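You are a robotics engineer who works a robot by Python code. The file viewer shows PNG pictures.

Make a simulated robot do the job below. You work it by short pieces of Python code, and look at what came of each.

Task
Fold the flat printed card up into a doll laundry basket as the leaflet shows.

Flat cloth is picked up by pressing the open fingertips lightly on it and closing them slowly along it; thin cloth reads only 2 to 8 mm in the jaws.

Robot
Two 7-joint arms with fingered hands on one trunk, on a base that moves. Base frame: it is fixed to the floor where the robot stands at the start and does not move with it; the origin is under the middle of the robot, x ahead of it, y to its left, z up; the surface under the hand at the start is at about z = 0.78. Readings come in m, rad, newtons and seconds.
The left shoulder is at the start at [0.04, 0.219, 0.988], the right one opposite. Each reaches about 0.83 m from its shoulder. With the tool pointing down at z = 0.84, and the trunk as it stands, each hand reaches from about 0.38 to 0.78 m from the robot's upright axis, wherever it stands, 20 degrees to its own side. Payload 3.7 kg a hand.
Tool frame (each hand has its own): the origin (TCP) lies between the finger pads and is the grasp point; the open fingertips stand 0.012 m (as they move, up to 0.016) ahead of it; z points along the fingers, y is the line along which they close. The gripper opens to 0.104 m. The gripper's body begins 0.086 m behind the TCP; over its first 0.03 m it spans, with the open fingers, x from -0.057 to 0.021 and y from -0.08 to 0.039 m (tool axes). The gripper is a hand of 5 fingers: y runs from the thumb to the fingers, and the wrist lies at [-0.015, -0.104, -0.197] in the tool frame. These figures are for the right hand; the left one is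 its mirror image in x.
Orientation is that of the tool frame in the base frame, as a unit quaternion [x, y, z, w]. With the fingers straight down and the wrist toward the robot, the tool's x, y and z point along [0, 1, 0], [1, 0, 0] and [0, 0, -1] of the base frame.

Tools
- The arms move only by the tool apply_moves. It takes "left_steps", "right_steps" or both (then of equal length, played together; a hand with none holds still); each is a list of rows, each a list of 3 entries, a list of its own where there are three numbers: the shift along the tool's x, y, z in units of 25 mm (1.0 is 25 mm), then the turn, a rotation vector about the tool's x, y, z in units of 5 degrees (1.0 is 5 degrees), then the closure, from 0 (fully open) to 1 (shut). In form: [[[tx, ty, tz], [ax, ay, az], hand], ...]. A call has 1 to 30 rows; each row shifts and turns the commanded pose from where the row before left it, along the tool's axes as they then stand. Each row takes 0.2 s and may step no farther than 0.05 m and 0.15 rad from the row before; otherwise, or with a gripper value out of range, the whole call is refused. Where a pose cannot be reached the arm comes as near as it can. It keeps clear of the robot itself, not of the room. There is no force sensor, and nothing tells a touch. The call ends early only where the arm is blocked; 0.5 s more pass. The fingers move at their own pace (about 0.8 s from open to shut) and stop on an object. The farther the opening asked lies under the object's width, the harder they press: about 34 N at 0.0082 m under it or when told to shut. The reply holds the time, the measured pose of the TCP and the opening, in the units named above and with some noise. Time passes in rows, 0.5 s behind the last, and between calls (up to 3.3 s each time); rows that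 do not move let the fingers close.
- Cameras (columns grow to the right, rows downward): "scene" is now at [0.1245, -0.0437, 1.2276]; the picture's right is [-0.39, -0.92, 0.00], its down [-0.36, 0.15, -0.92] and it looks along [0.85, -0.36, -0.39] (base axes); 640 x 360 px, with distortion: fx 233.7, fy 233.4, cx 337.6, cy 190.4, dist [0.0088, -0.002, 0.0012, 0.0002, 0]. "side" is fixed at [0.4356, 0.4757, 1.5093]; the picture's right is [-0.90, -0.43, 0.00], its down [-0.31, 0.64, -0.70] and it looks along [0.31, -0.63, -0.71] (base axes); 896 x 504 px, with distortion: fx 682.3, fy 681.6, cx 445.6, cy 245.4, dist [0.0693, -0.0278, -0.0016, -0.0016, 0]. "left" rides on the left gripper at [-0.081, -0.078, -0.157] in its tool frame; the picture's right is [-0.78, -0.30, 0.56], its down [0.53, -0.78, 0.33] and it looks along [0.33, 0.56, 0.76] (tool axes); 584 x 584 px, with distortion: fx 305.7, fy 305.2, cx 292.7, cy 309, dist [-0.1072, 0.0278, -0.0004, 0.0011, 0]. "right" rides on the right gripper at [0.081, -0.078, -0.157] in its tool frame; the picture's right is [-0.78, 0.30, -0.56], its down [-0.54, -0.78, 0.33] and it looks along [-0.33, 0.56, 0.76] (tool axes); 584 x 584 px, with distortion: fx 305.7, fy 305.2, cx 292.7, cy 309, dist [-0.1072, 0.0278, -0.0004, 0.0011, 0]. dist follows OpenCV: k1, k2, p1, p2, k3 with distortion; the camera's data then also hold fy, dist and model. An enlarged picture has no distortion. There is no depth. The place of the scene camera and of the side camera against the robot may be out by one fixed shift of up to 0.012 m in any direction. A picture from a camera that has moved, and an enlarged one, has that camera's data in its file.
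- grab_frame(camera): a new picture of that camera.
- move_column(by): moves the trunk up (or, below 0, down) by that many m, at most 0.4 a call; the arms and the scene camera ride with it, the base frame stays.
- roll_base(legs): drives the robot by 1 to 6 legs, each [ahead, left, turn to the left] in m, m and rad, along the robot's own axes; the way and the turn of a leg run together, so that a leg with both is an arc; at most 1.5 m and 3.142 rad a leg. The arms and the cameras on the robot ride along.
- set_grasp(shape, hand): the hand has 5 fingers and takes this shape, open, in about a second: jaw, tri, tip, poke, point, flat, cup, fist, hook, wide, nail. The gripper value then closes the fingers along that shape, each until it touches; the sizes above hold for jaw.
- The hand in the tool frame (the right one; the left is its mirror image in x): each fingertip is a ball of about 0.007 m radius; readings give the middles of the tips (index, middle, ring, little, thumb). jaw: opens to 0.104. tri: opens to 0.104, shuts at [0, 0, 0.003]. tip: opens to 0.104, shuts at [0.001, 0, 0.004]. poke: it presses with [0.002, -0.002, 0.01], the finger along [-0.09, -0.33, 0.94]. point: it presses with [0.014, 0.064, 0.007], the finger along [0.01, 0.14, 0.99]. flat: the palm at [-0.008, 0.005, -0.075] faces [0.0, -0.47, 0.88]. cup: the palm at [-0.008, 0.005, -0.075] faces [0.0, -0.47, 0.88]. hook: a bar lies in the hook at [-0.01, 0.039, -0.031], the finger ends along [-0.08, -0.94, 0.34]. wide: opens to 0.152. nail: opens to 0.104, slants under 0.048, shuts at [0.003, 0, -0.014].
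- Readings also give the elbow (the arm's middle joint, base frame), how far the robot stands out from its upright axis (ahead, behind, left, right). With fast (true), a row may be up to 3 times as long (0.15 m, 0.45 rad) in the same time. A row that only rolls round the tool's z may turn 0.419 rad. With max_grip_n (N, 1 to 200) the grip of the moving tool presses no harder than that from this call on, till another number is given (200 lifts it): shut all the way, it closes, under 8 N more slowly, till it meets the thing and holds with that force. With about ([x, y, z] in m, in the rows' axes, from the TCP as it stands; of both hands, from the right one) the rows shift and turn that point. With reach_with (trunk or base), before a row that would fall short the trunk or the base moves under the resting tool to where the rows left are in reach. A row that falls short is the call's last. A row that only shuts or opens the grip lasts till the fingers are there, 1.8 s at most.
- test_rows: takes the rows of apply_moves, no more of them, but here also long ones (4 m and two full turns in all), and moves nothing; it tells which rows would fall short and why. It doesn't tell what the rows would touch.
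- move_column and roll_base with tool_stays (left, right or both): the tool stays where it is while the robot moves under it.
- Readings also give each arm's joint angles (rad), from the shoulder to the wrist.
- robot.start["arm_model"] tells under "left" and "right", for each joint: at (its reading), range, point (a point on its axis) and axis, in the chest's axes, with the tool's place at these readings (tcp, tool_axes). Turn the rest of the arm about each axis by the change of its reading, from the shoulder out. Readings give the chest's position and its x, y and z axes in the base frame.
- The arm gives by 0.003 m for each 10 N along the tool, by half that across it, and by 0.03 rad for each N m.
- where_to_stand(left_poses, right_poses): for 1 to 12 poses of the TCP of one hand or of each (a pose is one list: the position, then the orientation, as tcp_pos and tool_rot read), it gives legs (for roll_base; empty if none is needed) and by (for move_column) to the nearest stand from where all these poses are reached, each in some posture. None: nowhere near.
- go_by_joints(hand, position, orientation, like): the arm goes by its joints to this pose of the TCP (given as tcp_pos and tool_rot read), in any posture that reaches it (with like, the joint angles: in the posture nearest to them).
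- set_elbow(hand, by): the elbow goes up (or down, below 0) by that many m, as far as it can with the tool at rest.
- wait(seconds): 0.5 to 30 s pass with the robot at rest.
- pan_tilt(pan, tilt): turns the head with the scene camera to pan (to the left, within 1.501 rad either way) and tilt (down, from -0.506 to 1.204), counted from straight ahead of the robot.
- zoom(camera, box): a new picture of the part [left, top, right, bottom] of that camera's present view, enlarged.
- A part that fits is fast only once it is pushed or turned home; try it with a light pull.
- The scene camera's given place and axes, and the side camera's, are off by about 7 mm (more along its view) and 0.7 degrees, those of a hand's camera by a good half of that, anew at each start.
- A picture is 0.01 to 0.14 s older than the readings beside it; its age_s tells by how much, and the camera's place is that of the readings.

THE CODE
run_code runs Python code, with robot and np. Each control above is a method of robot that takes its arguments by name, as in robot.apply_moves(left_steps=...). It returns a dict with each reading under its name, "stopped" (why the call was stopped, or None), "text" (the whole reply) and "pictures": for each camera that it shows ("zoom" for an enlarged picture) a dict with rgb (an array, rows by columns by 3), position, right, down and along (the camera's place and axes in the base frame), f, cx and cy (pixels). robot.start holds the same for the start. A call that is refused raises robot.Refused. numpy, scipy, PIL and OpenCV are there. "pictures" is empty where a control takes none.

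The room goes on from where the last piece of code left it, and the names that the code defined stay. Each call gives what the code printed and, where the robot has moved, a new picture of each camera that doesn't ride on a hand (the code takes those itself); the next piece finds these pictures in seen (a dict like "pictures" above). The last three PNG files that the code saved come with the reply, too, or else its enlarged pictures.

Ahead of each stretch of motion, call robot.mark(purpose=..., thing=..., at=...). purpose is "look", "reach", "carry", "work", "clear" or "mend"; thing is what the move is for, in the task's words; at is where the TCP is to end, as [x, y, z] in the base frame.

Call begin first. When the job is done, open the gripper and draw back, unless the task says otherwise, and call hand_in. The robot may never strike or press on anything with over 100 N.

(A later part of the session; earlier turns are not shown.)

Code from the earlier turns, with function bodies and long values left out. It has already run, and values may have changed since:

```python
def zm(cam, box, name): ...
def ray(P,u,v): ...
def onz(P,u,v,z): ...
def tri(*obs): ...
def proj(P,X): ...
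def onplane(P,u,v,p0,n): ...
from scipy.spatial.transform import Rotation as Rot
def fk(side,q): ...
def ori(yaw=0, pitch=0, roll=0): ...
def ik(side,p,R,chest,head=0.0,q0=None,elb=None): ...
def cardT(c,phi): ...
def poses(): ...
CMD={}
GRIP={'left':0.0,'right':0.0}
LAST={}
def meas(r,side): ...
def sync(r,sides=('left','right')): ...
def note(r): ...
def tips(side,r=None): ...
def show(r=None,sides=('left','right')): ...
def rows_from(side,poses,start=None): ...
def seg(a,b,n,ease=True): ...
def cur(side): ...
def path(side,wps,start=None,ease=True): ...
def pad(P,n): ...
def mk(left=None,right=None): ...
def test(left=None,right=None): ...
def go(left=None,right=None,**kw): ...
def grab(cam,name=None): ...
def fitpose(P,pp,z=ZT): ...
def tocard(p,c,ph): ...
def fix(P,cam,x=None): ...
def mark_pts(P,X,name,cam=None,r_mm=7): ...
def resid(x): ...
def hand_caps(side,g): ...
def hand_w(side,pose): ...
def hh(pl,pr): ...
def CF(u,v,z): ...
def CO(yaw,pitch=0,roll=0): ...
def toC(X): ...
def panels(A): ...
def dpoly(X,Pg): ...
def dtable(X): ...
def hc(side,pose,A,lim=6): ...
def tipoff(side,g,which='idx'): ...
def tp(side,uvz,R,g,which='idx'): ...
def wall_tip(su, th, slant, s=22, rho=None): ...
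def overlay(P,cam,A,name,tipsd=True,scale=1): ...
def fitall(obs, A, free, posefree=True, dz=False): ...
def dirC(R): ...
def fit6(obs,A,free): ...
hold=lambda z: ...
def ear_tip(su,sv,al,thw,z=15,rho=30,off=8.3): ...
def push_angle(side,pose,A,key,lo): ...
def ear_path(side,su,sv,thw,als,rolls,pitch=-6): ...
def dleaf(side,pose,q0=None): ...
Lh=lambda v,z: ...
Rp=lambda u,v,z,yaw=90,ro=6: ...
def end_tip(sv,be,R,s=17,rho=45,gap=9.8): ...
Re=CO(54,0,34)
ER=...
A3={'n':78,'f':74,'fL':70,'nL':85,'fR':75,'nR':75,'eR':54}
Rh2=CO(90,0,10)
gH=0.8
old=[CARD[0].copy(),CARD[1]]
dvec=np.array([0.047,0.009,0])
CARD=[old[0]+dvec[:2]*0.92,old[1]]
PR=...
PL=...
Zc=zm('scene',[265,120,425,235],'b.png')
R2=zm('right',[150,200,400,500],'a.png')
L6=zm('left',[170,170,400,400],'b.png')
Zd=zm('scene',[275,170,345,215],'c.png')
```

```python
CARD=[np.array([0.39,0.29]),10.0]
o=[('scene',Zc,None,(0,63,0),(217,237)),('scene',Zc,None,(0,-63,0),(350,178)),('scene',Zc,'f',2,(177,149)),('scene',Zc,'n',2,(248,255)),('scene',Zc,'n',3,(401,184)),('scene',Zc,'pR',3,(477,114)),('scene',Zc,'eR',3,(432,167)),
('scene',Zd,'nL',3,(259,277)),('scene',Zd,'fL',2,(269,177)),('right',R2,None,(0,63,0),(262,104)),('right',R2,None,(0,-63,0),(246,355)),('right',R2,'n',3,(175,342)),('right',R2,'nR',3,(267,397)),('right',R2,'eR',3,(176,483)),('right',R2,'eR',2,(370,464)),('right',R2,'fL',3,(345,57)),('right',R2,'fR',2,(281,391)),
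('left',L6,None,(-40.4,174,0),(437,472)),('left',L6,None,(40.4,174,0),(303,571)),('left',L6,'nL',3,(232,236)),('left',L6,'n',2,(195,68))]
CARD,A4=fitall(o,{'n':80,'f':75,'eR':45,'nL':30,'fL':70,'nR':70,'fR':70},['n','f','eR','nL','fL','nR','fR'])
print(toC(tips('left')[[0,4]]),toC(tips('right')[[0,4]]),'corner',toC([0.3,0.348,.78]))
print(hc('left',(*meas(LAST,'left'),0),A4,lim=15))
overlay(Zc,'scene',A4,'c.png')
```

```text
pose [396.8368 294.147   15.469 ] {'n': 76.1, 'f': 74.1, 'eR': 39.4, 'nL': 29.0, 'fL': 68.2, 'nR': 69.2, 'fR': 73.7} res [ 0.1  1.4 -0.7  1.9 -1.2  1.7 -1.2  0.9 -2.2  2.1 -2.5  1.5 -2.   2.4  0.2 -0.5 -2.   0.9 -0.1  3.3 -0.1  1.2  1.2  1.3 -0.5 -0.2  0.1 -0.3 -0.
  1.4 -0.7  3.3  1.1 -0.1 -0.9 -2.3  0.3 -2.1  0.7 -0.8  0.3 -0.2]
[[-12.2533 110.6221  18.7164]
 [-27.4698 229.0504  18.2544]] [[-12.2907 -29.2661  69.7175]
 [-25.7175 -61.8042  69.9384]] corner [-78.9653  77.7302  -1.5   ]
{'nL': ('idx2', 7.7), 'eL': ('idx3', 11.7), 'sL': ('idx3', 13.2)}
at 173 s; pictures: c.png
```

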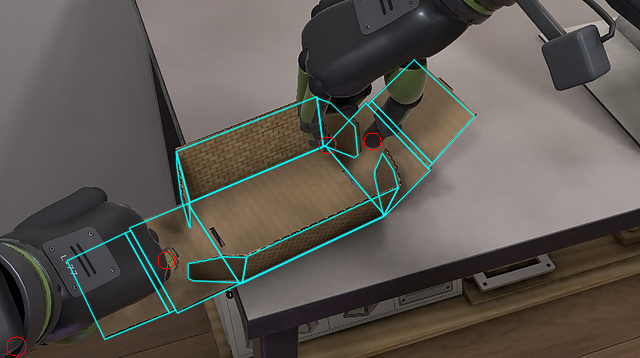

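```python
A4={'n':76,'f':74,'eR':39,'nL':29,'fL':68,'nR':69,'fR':74}
Rh2=CO(86,0,10)
PR=path('right',[(*tp('right',(-9,-14,62),Rh2,gH),3),(*tp('right',(-8,-14,18),Rh2,gH),4),(*tp('right',(-8,-14,6.5),Rh2,gH),3)],ease=False)
for p in PR: print(hc('right',p,A4),dleaf('right',p))
Lp_=lambda u,v,z,ro: tp('left',(u,v,z),CO(-84,-4,ro),0)
PL=path('left',[(*Lp_(-22,119,19,-26),3),(*Lp_(-44,117,18,-20),3),(*Lp_(-53,104,16,-15),3),(*Lp_(-50,98,15,-14),1)],ease=False)
for p in PL: print(hc('left',p,A4))
EN=[]
for al,ro,dv in zip([32,48,66,86,106,124,138],[-12,-9,-6,-3,0,0,0],[0,-1,-2,-3,-4,-5,-5]):
    p=tp('left',ear_tip(-1,1,al,78)+[0,dv,0],CO(-86,-6,ro),0); EN.append(p)
    a=push_angle('left',p,A4,'nL',al-3); print(al,a,hc('left',p,{**A4,'nL':a}),hh(p,PR[-1]))
test(left=PL+EN,right=PR)
```

```text
{} (157, np.float64(0.0), np.float64(1.3), np.float64(-1.4))
{} (152, np.float64(0.0), np.float64(1.22), np.float64(-1.45))
{} (149, np.float64(0.0), np.float64(1.14), np.float64(-1.51))
{} (147, np.float64(0.0), np.float64(1.14), np.float64(-1.49))
{} (145, np.float64(0.0), np.float64(1.13), np.float64(-1.48))
{} (144, np.float64(0.0), np.float64(1.12), np.float64(-1.47))
{} (142, np.float64(0.0), np.float64(1.11), np.float64(-1.45))
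{} (142, np.float64(0.0), np.float64(1.1), np.float64(-1.45))
{'floor': ('th3', 3.2), 'table': ('th3', 4.7)} (142, np.float64(0.0), np.float64(1.1), np.float64(-1.44))
{'floor': ('th3', -0.6), 'table': ('th3', 0.9)} (141, np.float64(0.0), np.float64(1.1), np.float64(-1.44))
{}
{}
{}
{}
{}
{}
{}
{}
{}
{}
32 32.0 {'nL': ('idx3', 0.1)} (83, 'idx2', 'idx1')
48 49.0 {'nL': ('idx3', 0.0)} (76, 'idx2', 'idx1')
66 69.0 {'nL': ('idx3', 0.1)} (67, 'idx2', 'idx1')
86 91.0 {'nL': ('idx3', 0.1)} (56, 'idx2', 'idx1')
106 112.0 {'nL': ('idx3', 0.0)} (45, 'idx2', 'idx1')
124 130.0 {'nL': ('idx3', 0.0)} (34, 'idx2', 'idx1')
138 142.0 {'nL': ('idx3', -0.2)} (28, 'idx2', 'idx1')
every row is in reach
left fingertips at the last pose, as now bent (base frame): [[0.361, 0.329, 0.795], [0.35, 0.386, 0.85], [0.364, 0.394, 0.859], [0.374, 0.398, 0.865], [0.321, 0.441, 0.807]]
right fingertips at the last pose, as now bent (base frame): [[0.392, 0.279, 0.787], [0.396, 0.259, 0.839], [0.411, 0.258, 0.851], [0.42, 0.259, 0.858], [0.399, 0.245, 0.788]]
at 173 s; pictures: scene, side
```

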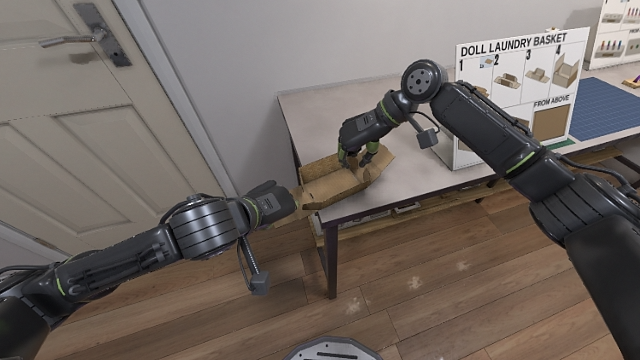

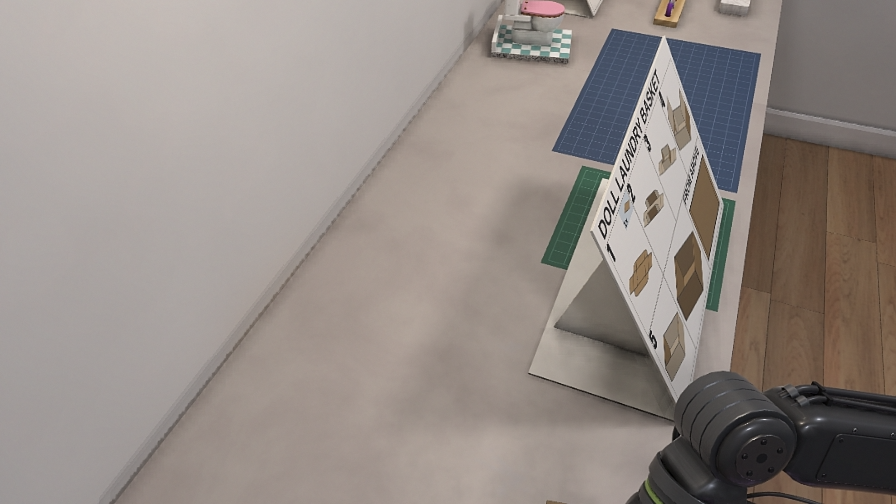

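```python
robot.mark(purpose='mend', thing='near left ear of the card', at=list(map(float,EN[-1][0])))
r=go(left=PL,right=PR); show()
print(toC(tips('right')[[0,4]]))
Zc=zm('scene',[265,120,425,235],'b.png'); overlay(Zc,'scene',A4,'c.png')
```

```text
t 175.2 stopped None chest [-0.0966, 0.4327, 1.0731] base [-0.0985, 0.4352, -0.354]
left tcp [0.2964 0.428  0.8   ] err mm [-3.6 -0.4 -2.4] rot err [-0.2 -0.5 -0.2] w 0.099 q [0.585, 0.737, -0.784, 2.403, 0.658, -1.562, 0.234] elb [0.2214, 0.768, 0.8764]
   tips tool [[-0.0001, 0.059, 0.0019], [0.0083, -0.0038, -0.047], [0.0242, -0.0067, -0.0555], [0.0361, -0.0081, -0.0619], [0.0007, -0.0604, 0.002]]
   idx,thumb world [0.319  0.3738 0.7945] [0.2746 0.4843 0.8019]
right tcp [0.3959 0.262  0.7942] err mm [ 0.5 -0.7  2.5] rot err [-0.1 -0.  -0.3] w 0.0202 q [1.173, 0.241, -1.093, 1.117, 1.658, -1.428, -1.429] elb [0.1164, 0.061, 0.9614]
   tips tool [[-0.0001, 0.0175, 0.004], [-0.0093, -0.0039, -0.0474], [-0.0246, -0.0071, -0.0554], [-0.0357, -0.0072, -0.0615], [-0.0001, -0.0177, 0.0039]]
   idx,thumb world [0.3933 0.2793 0.7903] [0.4001 0.2448 0.7904]
[[ -7.3744 -13.3453   8.7606]
 [-10.0269 -48.4451   8.8951]]
at 175 s; pictures: scene, side, b.png, c.png
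```

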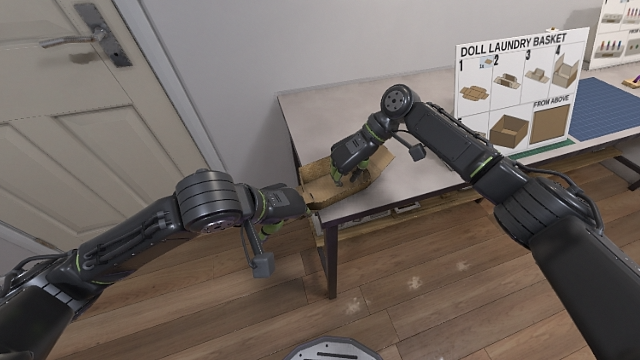

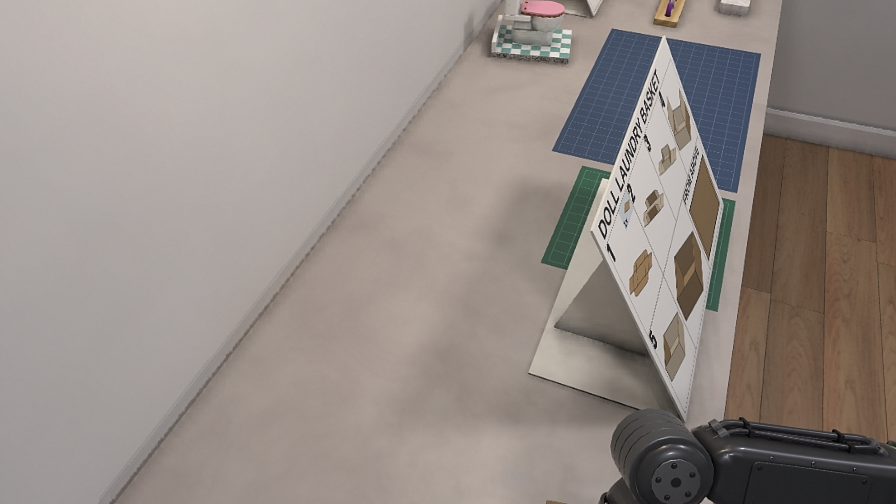

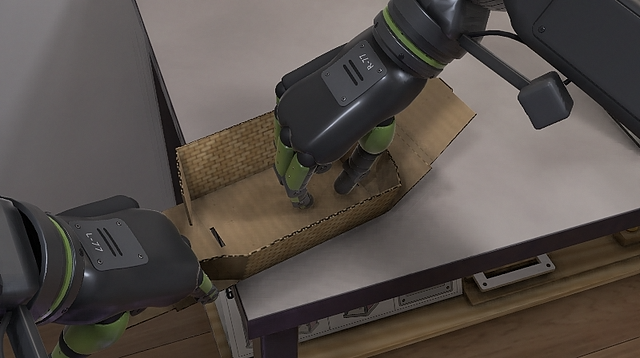

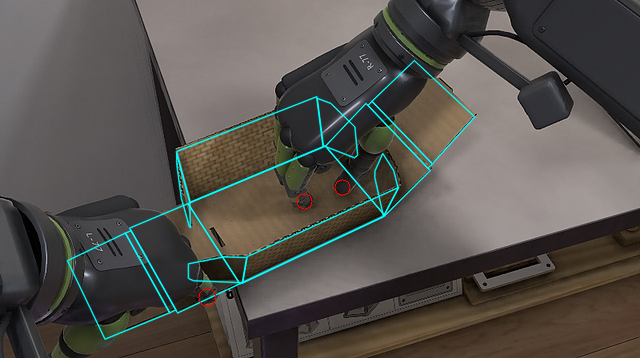

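```python
CMD['left']=(CMD['left'][0]+np.array([-0.0023,0.0004,-0.0016]),Rot.from_rotvec(np.radians([-0.2,-0.45,-0.1])).as_matrix()@CMD['left'][1])
r=go(left=EN,right=path('right',[(CMD['right'][0]+[0,0,-0.001],None,None,1)])); show()
Zc=zm('scene',[265,120,425,235],'b.png'); overlay(Zc,'scene',{**A4,'nL':138},'c.png')
L5=zm('left',[200,130,440,370],'a.png')
```

```text
t 177.1 stopped None chest [-0.0967, 0.434, 1.072] base [-0.0985, 0.4353, -0.354]
left tcp [0.3442 0.3847 0.804 ] err mm [ 0.9  0.5 -0.6] rot err [0.  0.1 0.1] w 0.0967 q [0.731, 0.607, -0.719, 2.032, 0.981, -1.522, 0.094] elb [0.2514, 0.7211, 0.8861]
   tips tool [[0.0001, 0.0569, 0.0028], [0.0083, -0.0038, -0.047], [0.0242, -0.0067, -0.0555], [0.0361, -0.0081, -0.0619], [0.0007, -0.0604, 0.002]]
   idx,thumb world [0.3632 0.3317 0.7952] [0.3246 0.4417 0.8084]
right tcp [0.3946 0.2632 0.7929] err mm [-0.8  0.5  2.2] rot err [ 0.1 -0.  -0.3] w 0.0199 q [1.169, 0.239, -1.093, 1.115, 1.658, -1.426, -1.431] elb [0.1169, 0.0605, 0.96]
   tips tool [[0.0005, 0.009, 0.0021], [-0.0088, -0.004, -0.0502], [-0.0255, -0.0067, -0.0579], [-0.0367, -0.0082, -0.0653], [0.0014, -0.0083, -0.0003]]
   idx,thumb world [0.3927 0.272  0.7908] [0.3948 0.2548 0.7929]
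at 178 s; pictures: scene, side, b.png, c.png, a.png
```

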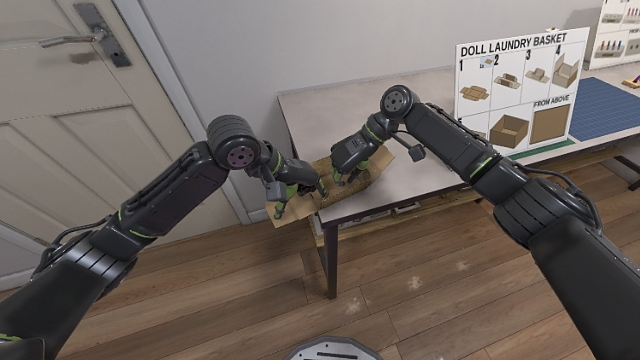

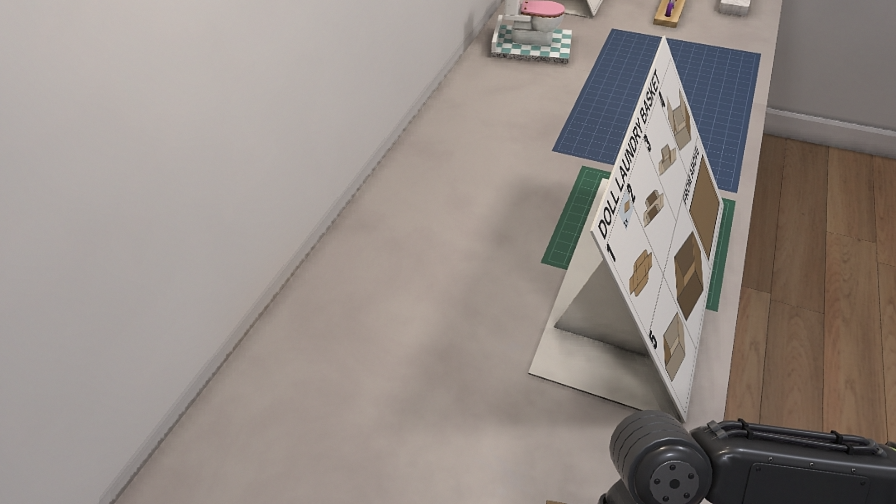

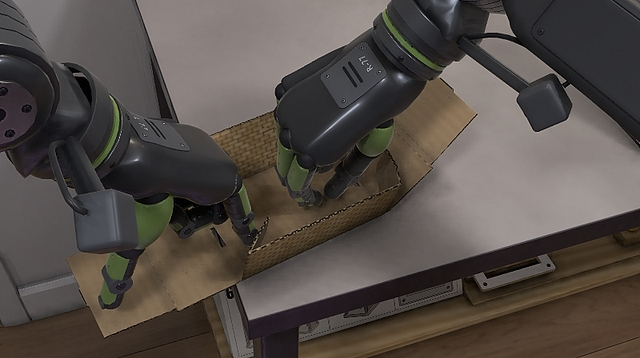

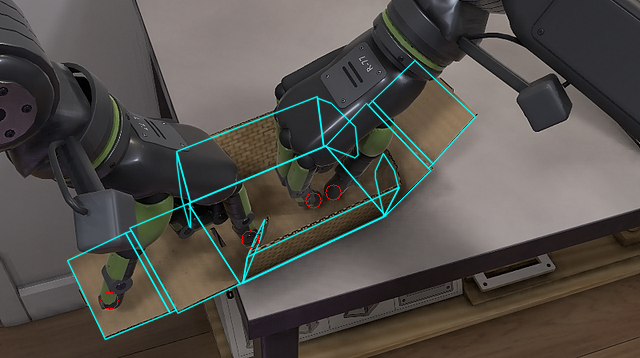

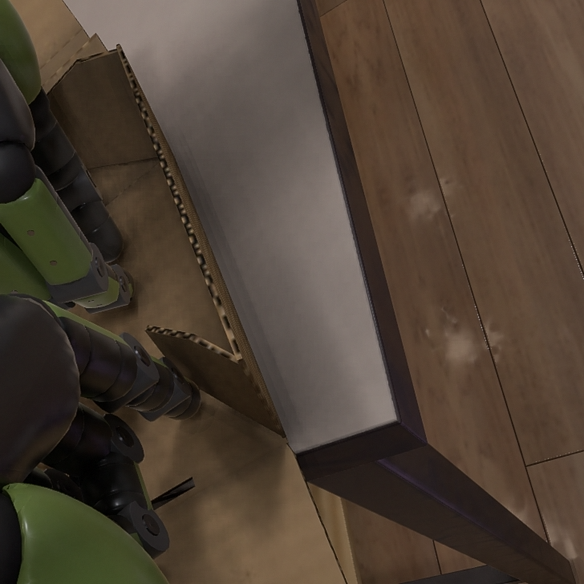

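```python
A5={'n':75,'f':74,'eR':39,'nL':70,'fL':68,'nR':69,'fR':74}
GS=[0,0.6,0.8,1.0]; SEP=[118,53,35.2,15]
def g_of(d): return float(np.interp(-d,[-s for s in SEP],GS))
def tipoff(side,g,which='idx'):
    if which=='idx': return np.array([0,np.interp(g,GS,[58,25.5,17.5,7.3]),np.interp(g,GS,[2,3.5,4,4])])/1000
    return np.array([0,np.interp(g,GS,[-60,-27.5,-17.7,-7.7]),np.interp(g,GS,[2,3.7,3.9,3])])/1000
Rh3=tp('right',(-9,-41,6.0),CO(86,18,10),1.0,'th')
print(hc('right',Rh3,A5),toC(tips('right')[[0,4]]),dleaf('right',Rh3))
def flap_ball(sv,phi,rho,off=8.0):
    f=np.radians(phi); H2=np.array([67.5-5*np.sin(f/2),51.25+5*np.cos(f/2)])
    b=H2+rho*np.array([-np.sin(f),np.cos(f)])+off*np.array([np.cos(f),np.sin(f)]); return b
def flapA(sv,phi):
    e='L' if sv>0 else 'R'
    return {'e'+e:90,'s'+e:phi/2,'p'+e:phi/2,'n'+e:90,'f'+e:90}
def flap_pose(side,sv,phi,rho,pitch,tv=None,g=None,u=-3,yaw=90,roll=0):
    b=flap_ball(sv,phi,rho)
    if g is None: g=g_of((tv-b[0])/np.cos(np.radians(pitch)))
    return tp(side,(u,sv*b[0],b[1]),CO(-sv*yaw,pitch,roll),g)
ReL=CO(-56,0,-33)
bes=(0,8,17,27,38,50,62,74,85,92)
EL=[tp('left',end_tip(1,be,ReL,s=np.interp(be,[0,40,90],[16,20,24]),rho=np.interp(be,[0,90],[44,42]),gap=np.interp(be,[0,70],[8.0,9.2])),ReL,0) for be in bes]
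PL=[tp('left',(-17,60,15),CO(-86,-6,0),0),tp('left',(-17,78,16),CO(-84,-6,-4),0),tp('left',(-22,96,18),CO(-78,-6,-9),0),tp('left',(-37,107,18),CO(-72,-4,-14),0),tp('left',(-53,112,17),CO(-66,-2,-20),0),tp('left',(-65,113,9),CO(-61,-1,-26),0),tp('left',(-67,113,-3),CO(-57,0,-31),0),tp('left',(-60,113,-15),ReL,0),tp('left',(-52,113,-19),ReL,0)]
for p in PL: print(hc('left',p,A5),dleaf('left',p)[1:])
for be,p in zip(bes,EL): print(be,hc('left',p,{**A5,'eL':be,'nL':max(70,be),'fL':max(70,be)},lim=4),hh(p,Rh3))
TR=[tp('left',(-30,79,26),CO(-62,1,-28),0),tp('left',(-24,77,32),CO(-69,3,-22),0),tp('left',(-17,76,39),CO(-76,5,-16),0),tp('left',(-10,75.5,50),CO(-82,7,-10),0),tp('left',(-5,74.5,64),CO(-87,9,-5),0),tp('left',(-3,71,78),CO(-90,10,0),0)]
for p in TR: print('tr',hc('left',p,{**A5,**flapA(1,5)},lim=4))
FL=[]
for phi,rho,pt,tv,g in ((22,30,12,None,0.08),(42,31,15,None,0.26),(62,32,18,None,0.46),(82,32,21,78,None),(100,32,20,76,None),(118,31,15,76,None),(135,29,9,76,None),(150,26.5,4,76,None),(163,24.5,1,76,None),(174,23.5,0,76,None),(180,23.5,0,76,None)):
    p=flap_pose('left',1,phi,rho,pt,tv,g); FL.append(p); B={**A5,**flapA(1,phi)}
    print(phi,round(p[2],3),toC(p[0]+p[1]@tipoff('left',p[2])).round(0),toC(p[0]+p[1]@tipoff('left',p[2],'th')).round(0),hc('left',p,B,lim=4),hh(p,Rh3),hc('right',Rh3,B,lim=12).get('pL'))
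test(left=PL+EL+TR)
```

```text
{'floor': ('th3', -1.3), 'nR': ('th1', -1.3), 'table': ('th3', 0.2)} [[ -9.8634 -20.243    9.2536]
 [-12.4566 -37.3994  11.4434]] (77, np.float64(0.0), np.float64(0.78), np.float64(-1.56))
{'nL': ('idx2', 3.3)} (np.float64(0.0), np.float64(2.05), np.float64(-1.51))
{'nL': ('idx3', -7.4)} (np.float64(0.0), np.float64(2.15), np.float64(-1.52))
{} (np.float64(0.0), np.float64(2.29), np.float64(-1.61))
{} (np.float64(0.0), np.float64(2.42), np.float64(-1.72))
{} (np.float64(0.0), np.float64(2.49), np.float64(-1.89))
{} (np.float64(0.0), np.float64(2.48), np.float64(-2.01))
{} (np.float64(0.0), np.float64(2.42), np.float64(-2.01))
{} (np.float64(0.0), np.float64(2.37), np.float64(-2.01))
{} (np.float64(0.0), np.float64(2.36), np.float64(-2.01))
0 {'eL': ('idx2', 0.1)} (124, 'idx1', 'idx1')
8 {'eL': ('idx2', 0.1)} (122, 'idx1', 'idx1')
17 {'eL': ('idx2', 0.1)} (120, 'idx1', 'idx1')
27 {'eL': ('idx2', 0.2)} (117, 'idx2', 'idx1')
38 {'eL': ('idx2', 0.2)} (112, 'idx2', 'idx1')
50 {'eL': ('idx2', -0.1), 'pL': ('lit', -1.0)} (106, 'idx2', 'idx1')
62 {'eL': ('idx2', -0.4)} (99, 'idx2', 'idx1')
74 {'eL': ('idx2', -0.8)} (92, 'idx2', 'idx1')
85 {'n': ('idx2', 2.8), 'nL': ('idx2', 2.5), 'eL': ('idx2', -1.4)} (84, 'idx2', 'idx1')
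92 {'n': ('idx2', -1.2), 'nL': ('idx2', -1.8), 'eL': ('idx2', -1.8), 'sL': ('idx2', 3.5)} (79, 'idx2', 'idx1')
tr {'nL': ('idx2', 3.7), 'eL': ('idx2', 1.7), 'sL': ('idx2', 3.0)}
tr {'nL': ('idx3', 3.8), 'eL': ('idx3', 1.8), 'sL': ('idx2', 2.8)}
tr {'nL': ('idx3', 2.8), 'eL': ('idx3', 0.8), 'sL': ('idx3', 2.5), 'pL': ('idx2', 3.5)}
tr {'eL': ('idx3', 0.3), 'sL': ('idx3', 0.3), 'pL': ('idx3', 1.7)}
tr {'sL': ('idx3', 2.8), 'pL': ('idx3', 0.1)}
tr {'pL': ('idx3', -2.1)}
22 0.08 [-3. 63. 87.] [ -3. 170.  64.] {'pL': ('idx3', 0.3)} (66, 'idx3', 'mid') None
42 0.26 [-3. 51. 84.] [ -3. 138.  61.] {'pL': ('idx3', 0.4)} (54, 'idx3', 'mid') None
62 0.46 [-3. 40. 78.] [ -3. 105.  56.] {'pL': ('idx3', 0.3)} (42, 'idx3', 'mid') None
82 0.662 [-3. 34. 67.] [-3. 78. 50.] {'eL': ('th3', 2.5), 'sL': ('th3', 2.6), 'pL': ('idx3', 0.1)} (33, 'idx3', 'mid') None
100 0.655 [-3. 31. 57.] [-3. 76. 40.] {'eL': ('th3', 0.6), 'pL': ('idx3', -0.1)} (28, 'idx3', 'mid') None
118 0.685 [-3. 32. 46.] [-3. 76. 34.] {'eL': ('th3', 0.5), 'pL': ('idx3', -0.3)} (27, 'idx3', 'mid') None
135 0.749 [-3. 37. 38.] [-3. 76. 32.] {'eL': ('th3', 0.3), 'pL': ('idx3', -0.6)} (28, 'idx2', 'mid') None
150 0.816 [-3. 42. 34.] [-3. 76. 31.] {'eL': ('th3', 0.1), 'pL': ('idx3', -0.9)} (28, 'mid', 'mid') None
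163 0.869 [-3. 48. 31.] [-3. 76. 31.] {'eL': ('th3', -0.1), 'pL': ('idx3', -0.8)} (27, 'mid', 'mid') None
174 0.912 [-3. 52. 29.] [-3. 76. 30.] {'eL': ('th3', -0.2), 'sL': ('mid', 4.0), 'pL': ('idx3', -0.6)} (28, 'mid', 'mid') None
180 0.936 [-3. 55. 28.] [-3. 76. 28.] {'eL': ('th3', -0.3), 'sL': ('mid', 2.8), 'pL': ('idx3', -0.4)} (29, 'mid', 'mid') None
every row is in reach
left fingertips at the last pose, as now bent (base frame): [[0.376, 0.359, 0.86], [0.365, 0.431, 0.896], [0.38, 0.44, 0.905], [0.39, 0.445, 0.91], [0.344, 0.474, 0.838]]
at 178 s; pictures: scene, side
```

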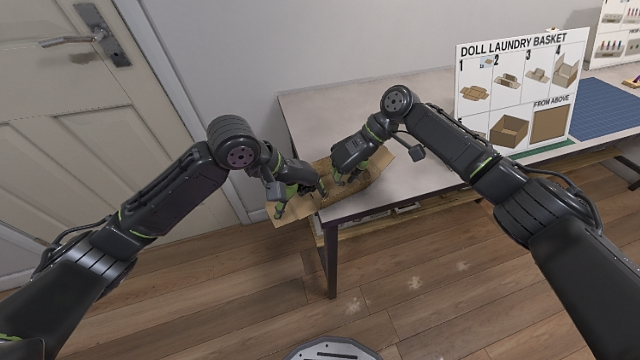

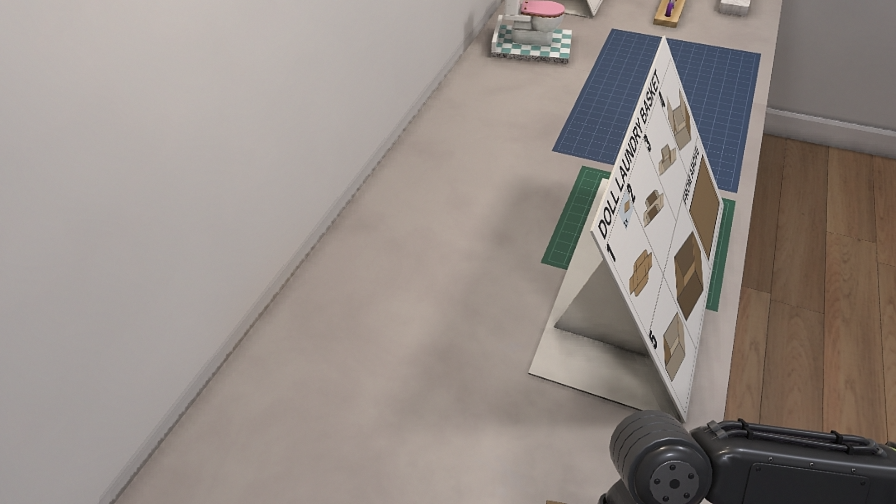

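```python
Rh3=tp('right',(-11,-38.5,6.3),CO(86,13,10),1.0,'th')
print(hc('right',Rh3,{**A5,**flapA(1,95)},lim=14))
ReL=CO(-60,0,-34)
EL=[tp('left',end_tip(1,be,ReL,s=np.interp(be,[0,40,90],[16,20,24]),rho=np.interp(be,[0,90],[44,42]),gap=np.interp(be,[0,70],[8.0,9.2])),ReL,0) for be in bes]
PL=[tp('left',(-17,60,15),CO(-86,-6,0),0),tp('left',(-17,78,16),CO(-85,-6,-4),0),tp('left',(-22,96,18),CO(-80,-6,-9),0),tp('left',(-37,107,18),CO(-75,-4,-14),0),tp('left',(-53,112,17),CO(-70,-2,-20),0),tp('left',(-65,112,9),CO(-65,-1,-26),0),tp('left',(-66,112,-3),CO(-61,0,-31),0),tp('left',(-60,112,-15),ReL,0),tp('left',(-52,112,-19),ReL,0)]
PR=[cur('right')]*3+path('right',[(*Rh3,5)])
PR=[(p,R,GRIP['right'] if i<3 else 1.0) for i,(p,R,g) in enumerate(PR)]
test(left=PL+EL,right=PR)
robot.mark(purpose='work', thing='left end wall of the card', at=list(map(float,EL[-1][0])))
r=go(left=PL+EL[:6],right=PR,max_grip_n=10); show()
print(toC(tips('right')[[0,4]]),toC(tips('left')[0]))
Zc=zm('scene',[265,120,425,235],'b.png'); overlay(Zc,'scene',{**A5,'eL':45},'c.png')
R2=zm('right',[150,130,400,380],'a.png')
```

```text
{'floor': ('th3', -1.0), 'nR': ('th1', 3.9), 'pL': ('mid', 11.1), 'table': ('th3', 0.5)}
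every row is in reach
left fingertips at the last pose, as now bent (base frame): [[0.348, 0.356, 0.804], [0.288, 0.387, 0.849], [0.292, 0.395, 0.865], [0.295, 0.4, 0.876], [0.262, 0.441, 0.803]]
right fingertips at the last pose, as now bent (base frame): [[0.39, 0.271, 0.792], [0.395, 0.246, 0.843], [0.412, 0.244, 0.853], [0.423, 0.244, 0.86], [0.396, 0.249, 0.788]]
t 181.2 stopped None chest [-0.0975, 0.4332, 1.0715] base [-0.0985, 0.4352, -0.354]
left tcp [0.2873 0.4194 0.7934] err mm [-2.4 -1.  -1. ] rot err [ 0.1  0.1 -0. ] w 0.0973 q [0.426, 0.339, -0.977, 2.388, -0.264, -2.009, 0.22] elb [0.1745, 0.6651, 0.7995]
   tips tool [[0.0001, 0.0569, 0.0028], [0.0083, -0.0038, -0.047], [0.0242, -0.0067, -0.0555], [0.0361, -0.0081, -0.0619], [0.0007, -0.0604, 0.002]]
   idx,thumb world [0.329  0.3807 0.791 ] [0.2454 0.463  0.7923]
right tcp [0.3947 0.2595 0.7942] err mm [ 0.3 -1.1  1.8] rot err [ 0.1 -0.2 -0.3] w 0.0087 q [1.129, 0.22, -0.99, 0.948, 1.815, -1.499, -1.616] elb [0.1187, 0.0646, 0.9468]
   tips tool [[0.0018, 0.0062, 0.0017], [-0.0085, -0.0019, -0.0599], [-0.025, -0.0037, -0.0664], [-0.0368, -0.0045, -0.0713], [-0.0018, -0.004, 0.0003]]
   idx,thumb world [0.3918 0.2655 0.7936] [0.3974 0.2561 0.7933]
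[[-12.5349 -26.2862  12.1261]
 [ -9.6128 -36.7906  11.8441]] [-42.3029 101.4739   9.4876]
at 182 s; pictures: scene, side, b.png, c.png, a.png
```

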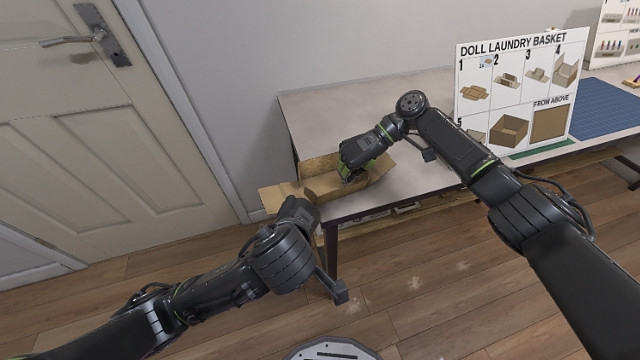

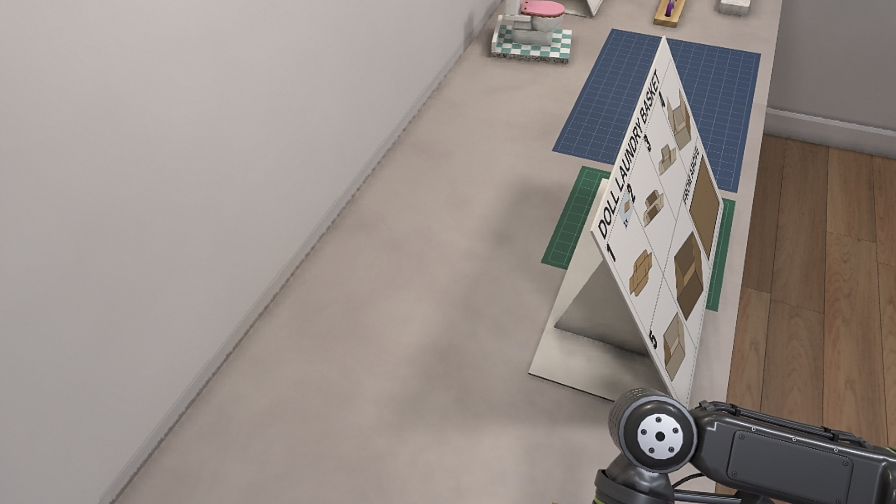

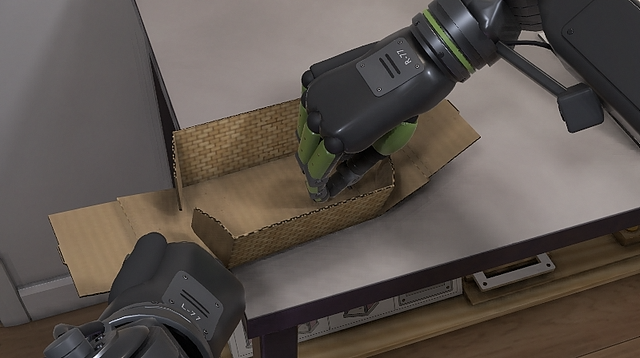

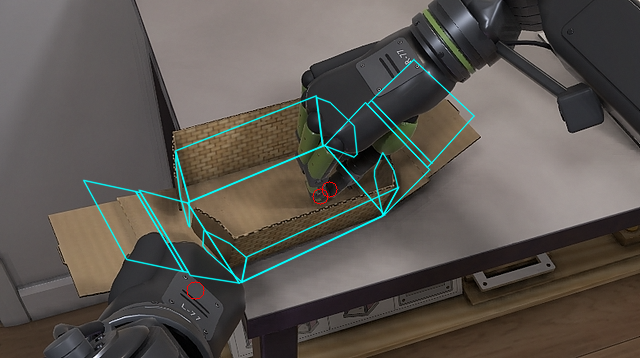

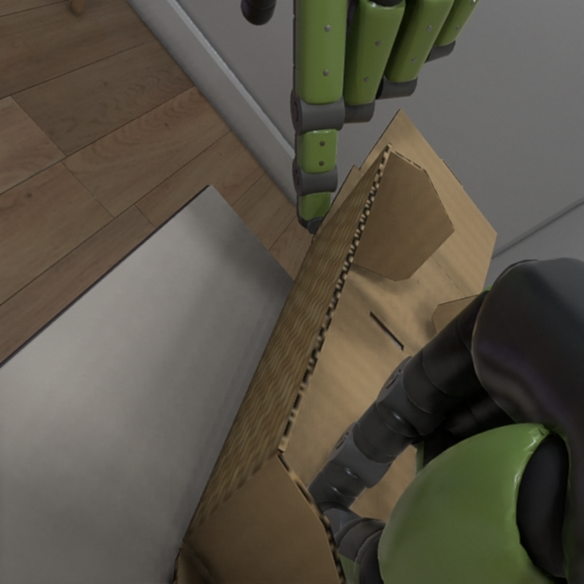

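```python
L6=zm('left',[170,170,400,400],'b.png')
o=[('scene',Zc,'f',2,(174,132)),('scene',Zc,'n',2,(233,238)),('scene',Zc,'n',3,(395,183)),('scene',Zc,'pR',3,(481,137)),('scene',Zc,'pL',3,(77,296)),('scene',Zc,'pL',2,(49,215)),('scene',Zc,'eL',2,(119,197)),('scene',Zc,'nL',3,(195,208)),('scene',Zc,'fL',2,(181,209)),
('right',R2,None,(0,63,0),(387,331)),('right',R2,'n',3,(280,453)),('right',R2,'n',2,(389,146)),('right',R2,'pL',3,(399,110)),('right',R2,'pL',2,(497,235)),('right',R2,'eL',3,(354,166))]
x=fit6(o,{**A5,'eL':22},['n','f','eL','nL','fL','eR'])
CARD0=list(CARD)
CARD,a=fitall(o,{**A5,'eL':22},['n','f','eL','nL','fL','eR'])
print(toC(tips('right')[[0,4]]),toC(tips('left')[0]))
```

```text
pose [396.7073 299.4146  11.8231] dz,rx,ry [ 9.1382  4.6632 -0.2085] {'n': 78.2, 'f': 74.6, 'eL': 9.3, 'nL': 73.6, 'fL': 69.8, 'eR': 29.6} res [-0.2  0.3  0.9  0.4 -1.1  2.4  0.6 -0.2  2.2  1.2  0.3  0.7 -0.7  0.8  0.9  1.4 -0.  -0.1  1.4  0.3  1.3 -0.3  1.6  0.4  1.1  0.4  0.7  0.3  1.
  0.1]
pose [397.0396 300.6106  11.518 ] {'n': 81.7, 'f': 60.1, 'eL': 22.3, 'nL': 84.6, 'fL': 75.2, 'eR': 27.2} res [-7.   8.  -5.1  7.7 -7.6  3.8 -1.7  0.7  5.2 -1.5  3.8 -1.8  1.6  4.6  3.6  7.9  0.1  0.3 -8.9  6.9  2.8 -0.9 -6.2 10.5  2.1  2.9  1.6  3.5 -4.
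  6.1]
[[-12.1832 -33.3803  12.1261]
 [ -8.5443 -43.6584  11.8441]] [-50.6837  92.025    9.4876]
at 184 s; pictures: b.png
```

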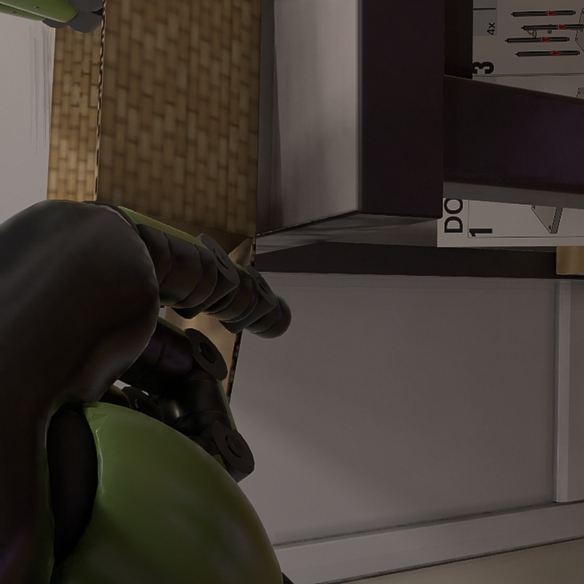

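```python
robot.mark(purpose='mend', thing='floor of the card', at=list(map(float,CMD['right'][0]+[0,0,-0.006])))
r=go(right=path('right',[(CMD['right'][0]+[0,0,-0.006],None,None,4)])); show()
CARD=[np.array([0.3967,0.2994]),11.8]
print(toC(tips('right')[[0,4]]),toC(tips('left')[0]))
Zc=zm('scene',[265,120,425,235],'b.png')
R2=zm('right',[150,130,400,380],'a.png')
L6=zm('left',[170,170,400,400],'c.png')
```

```text
t 185.1 stopped None chest [-0.0978, 0.4329, 1.072] base [-0.0985, 0.4352, -0.354]
left tcp [0.2872 0.4193 0.7938] err mm [-2.5 -1.1 -0.6] rot err [-0.   0.1  0.1] w 0.0988 q [0.426, 0.339, -0.979, 2.388, -0.265, -2.005, 0.222] elb [0.1735, 0.6626, 0.8006]
   tips tool [[0.0002, 0.0586, 0.0014], [0.0083, -0.0038, -0.047], [0.0242, -0.0067, -0.0555], [0.0361, -0.0081, -0.0619], [0.0, -0.0596, 0.0015]]
   idx,thumb world [0.3297 0.3789 0.7927] [0.2453 0.4617 0.7926]
right tcp [0.395  0.2589 0.7926] err mm [ 0.6 -1.7  6.2] rot err [ 0.1 -0.2 -0.3] w 0.0086 q [1.127, 0.215, -0.99, 0.932, 1.812, -1.501, -1.63] elb [0.1195, 0.0659, 0.9488]
   tips tool [[0.0018, 0.0068, 0.0016], [-0.0085, -0.0019, -0.0599], [-0.025, -0.0037, -0.0664], [-0.0368, -0.0045, -0.0713], [-0.0015, -0.0032, -0.0002]]
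   idx,thumb world [0.3919 0.2654 0.7923] [0.3972 0.2561 0.7923]
[[-11.6311 -32.2906  10.7551]
 [ -8.4138 -42.4774  10.8478]] [-49.3474  91.5441  11.2341]
at 186 s; pictures: scene, side, b.png, a.png, c.png
```

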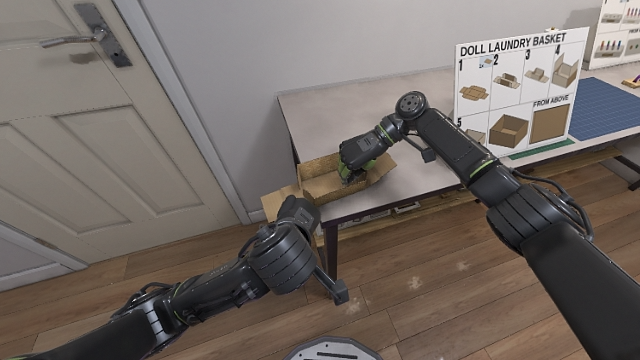

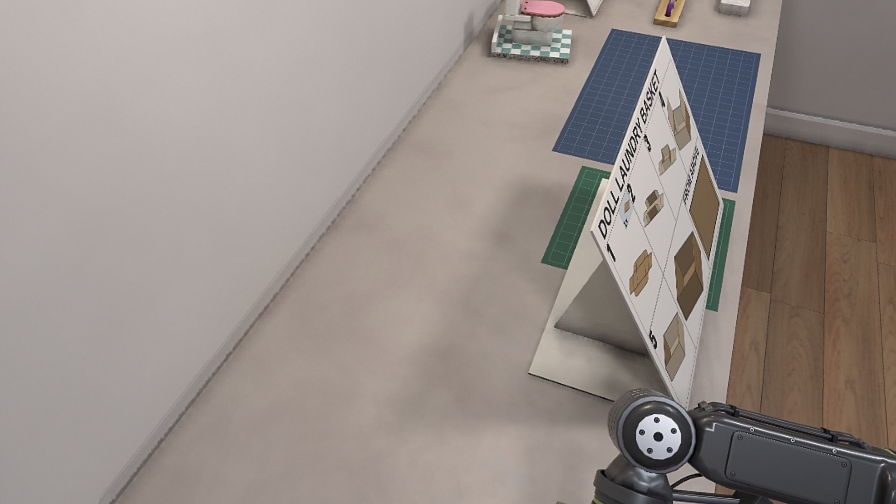

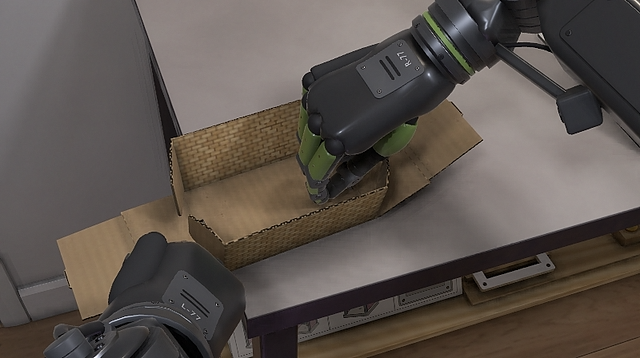

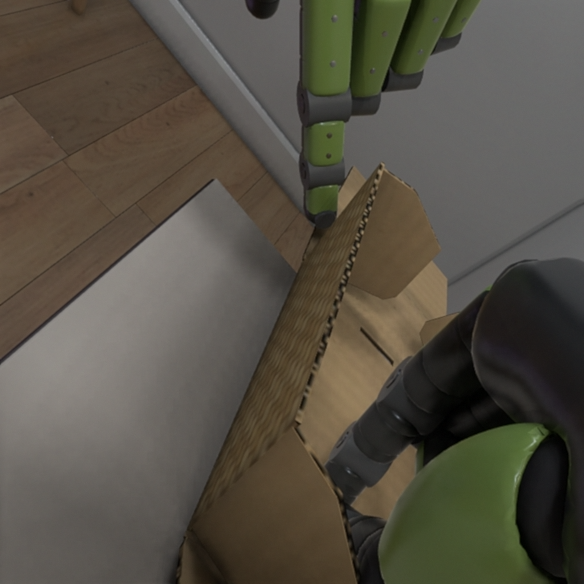

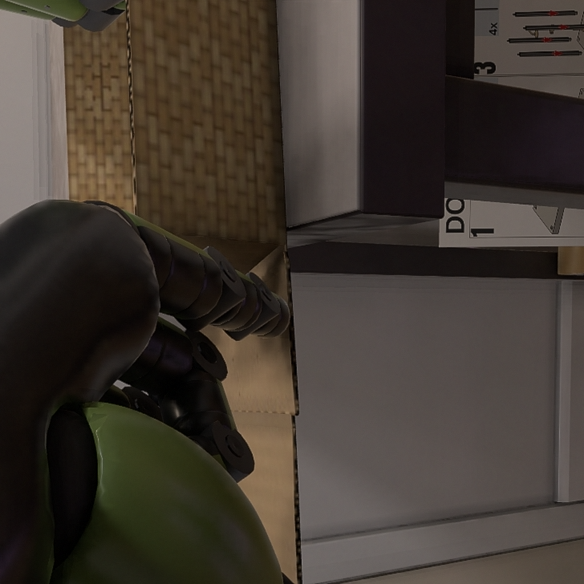

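```python
o=[('scene',Zc,'f',2,(171,139)),('scene',Zc,'n',2,(225,242)),('scene',Zc,'n',3,(388,187)),('scene',Zc,'pR',3,(483,139)),('scene',Zc,'pL',3,(83,317)),('scene',Zc,'pL',2,(57,239)),('scene',Zc,'eL',2,(122,213)),('scene',Zc,'nL',3,(190,215)),('scene',Zc,'fL',2,(180,214)),
('right',R2,None,(0,63,0),(377,346)),('right',R2,'n',3,(297,424)),('right',R2,'n',2,(381,164)),('right',R2,'pL',3,(355,167)),('left',L6,'eL',3,(297,413))]
x=fit6(o,{**A5,'eL':0},['n','f','eL','nL','fL','eR'])
CARD,a=fitall(o,{**A5,'eL':0},['n','f','eL','nL','fL','eR'])
print(toC(tips('right')[[0,4]]),toC(tips('left')[0]),toC([0.3,0.348,.78]))
overlay(Zc,'scene',{**A5,**a},'c.png'); overlay(L6,'left',{**A5,**a},'a.png')
```

```text
pose [399.2849 299.3214   9.5422] dz,rx,ry [ 2.3149 -0.155  -0.0793] {'n': 79.2, 'f': 73.1, 'eL': -0.9, 'nL': 74.2, 'fL': 70.0, 'eR': 26.3} res [ 0.6  0.1 -0.5  2.3 -1.2  1.  -0.4  0.1  0.2  1.8  1.   0.7  0.3 -0.7  0.8  1.3 -0.  -0.3  1.2  0.5  0.6  0.2  1.6  0.7  0.6 -0.1 -2.5 -0.8]
pose [399.2102 299.3852   9.4049] {'n': 80.3, 'f': 70.6, 'eL': 0.1, 'nL': 75.0, 'fL': 70.3, 'eR': 28.2} res [ 0.5  0.7 -0.8  2.7 -1.9  2.  -1.5  0.6 -0.1  1.6  1.   0.4  0.5 -0.1  1.3  2.1 -0.1 -0.5 -0.4  1.5 -0.5  1.5  0.8  2.8  0.9  0.  -1.6 -0.7]
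[[-12.7455 -32.3237  10.7551]
 [ -9.1054 -42.3671  10.8478]] [-55.604   89.8267  11.2341] [-89.9325  64.1733  -1.5   ]
at 186 s; pictures: c.png, a.png
```

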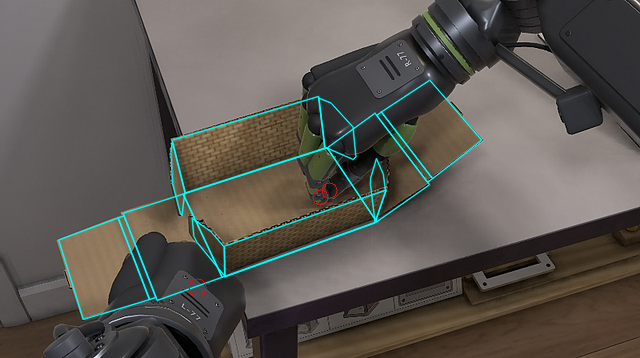

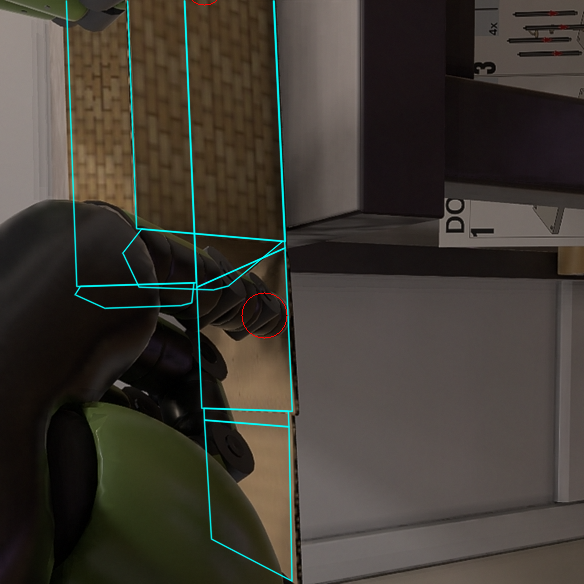

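```python
A5.update({'n':80,'f':72,'eR':28,'nL':75,'fL':70})
ReL=CO(-58,0,-35)
EL=[tp('left',end_tip(1,be,ReL,s=np.interp(be,[0,40,90],[21,24,26]),rho=np.interp(be,[0,90],[44,42]),gap=np.interp(be,[0,70],[7.8,9.0])),ReL,0) for be in bes]
PL=[tp('left',(-61,102,6),CO(-57,0,-34),0),tp('left',(-62,110,-8),ReL,0),tp('left',(-56,112,-20),ReL,0),tp('left',(-48,112,-23),ReL,0)]
for p in PL: print(hc('left',p,A5))
for be,p in zip(bes,EL): print(be,toC(p[0]+p[1]@tipoff('left',0)).round(0),hc('left',p,{**A5,'eL':be,'nL':max(75,be),'fL':max(70,be)},lim=4))
PR=path('right',[(CMD['right'][0]+[0,0,0.0018],None,None,1)])
test(left=PL+EL,right=PR)
robot.mark(purpose='work', thing='left end wall of the card', at=list(map(float,EL[-1][0])))
r=go(left=PL+EL[:6],right=PR); show()
print(toC(tips('right')[[0,4]]),toC(tips('left')[0]))
Zc=zm('scene',[265,120,425,235],'b.png'); overlay(Zc,'scene',{**A5,'eL':45},'c.png')
R2=zm('right',[150,130,400,380],'a.png')
```

```text
{}
{}
{}
{}
0 [-40. 112. -22.] {'eL': ('idx2', 0.1)}
8 [-39. 113. -16.] {'eL': ('idx2', 0.1)}
17 [-39. 112. -10.] {'eL': ('idx2', 0.1)}
27 [-39. 110.  -4.] {'eL': ('idx2', 0.2)}
38 [-38. 106.   3.] {'eL': ('idx2', 0.1), 'pL': ('ring', 1.2)}
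50 [-37. 101.   9.] {'eL': ('idx2', -0.1), 'pL': ('lit', -3.1)}
62 [-36.  95.  14.] {'eL': ('idx2', -0.4), 'pL': ('lit', 3.8)}
74 [-34.  88.  18.] {'eL': ('idx2', -0.9)}
85 [-32.  81.  20.] {'n': ('idx2', 2.8), 'nL': ('idx2', 2.8), 'eL': ('idx2', -1.6)}
92 [-31.  76.  21.] {'n': ('idx2', -2.3), 'nL': ('idx2', -2.2), 'eL': ('idx2', -2.0), 'sL': ('idx2', 3.6)}
every row is in reach
left fingertips at the last pose, as now bent (base frame): [[0.356, 0.369, 0.802], [0.3, 0.402, 0.847], [0.304, 0.409, 0.864], [0.307, 0.414, 0.875], [0.278, 0.457, 0.803]]
right fingertips at the last pose, as now bent (base frame): [[0.39, 0.267, 0.787], [0.394, 0.245, 0.845], [0.41, 0.245, 0.854], [0.422, 0.245, 0.861], [0.395, 0.258, 0.787]]
t 190.5 stopped None chest [-0.0974, 0.4334, 1.0726] base [-0.0985, 0.4353, -0.354]
left tcp [0.3065 0.4348 0.7912] err mm [-0.4 -1.1 -0.7] rot err [ 0.4  0.3 -0. ] w 0.0947 q [0.417, 0.438, -0.925, 2.409, -0.175, -1.904, 0.183] elb [0.1788, 0.6946, 0.808]
   tips tool [[-0.0003, 0.0541, 0.003], [0.0083, -0.0038, -0.047], [0.0242, -0.0067, -0.0555], [0.0361, -0.0081, -0.0619], [-0.0001, -0.0597, 0.002]]
   idx,thumb world [0.3434 0.3952 0.7881] [0.2678 0.4803 0.79  ]
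right tcp [0.3946 0.2592 0.7924] err mm [ 0.2 -1.4  4.2] rot err [ 0.1 -0.2 -0.3] w 0.0082 q [1.127, 0.213, -0.988, 0.93, 1.812, -1.501, -1.63] elb [0.12, 0.068, 0.9497]
   tips tool [[0.0018, 0.0068, 0.0016], [-0.0085, -0.0019, -0.0599], [-0.025, -0.0037, -0.0664], [-0.0368, -0.0045, -0.0713], [-0.0015, -0.0032, -0.0002]]
   idx,thumb world [0.3915 0.2657 0.7921] [0.3968 0.2564 0.7921]
[[-13.0911 -31.9624  10.5551]
 [ -9.451  -42.0058  10.6478]] [-39.442  103.658    6.6218]
at 191 s; pictures: scene, side, b.png, c.png, a.png
```

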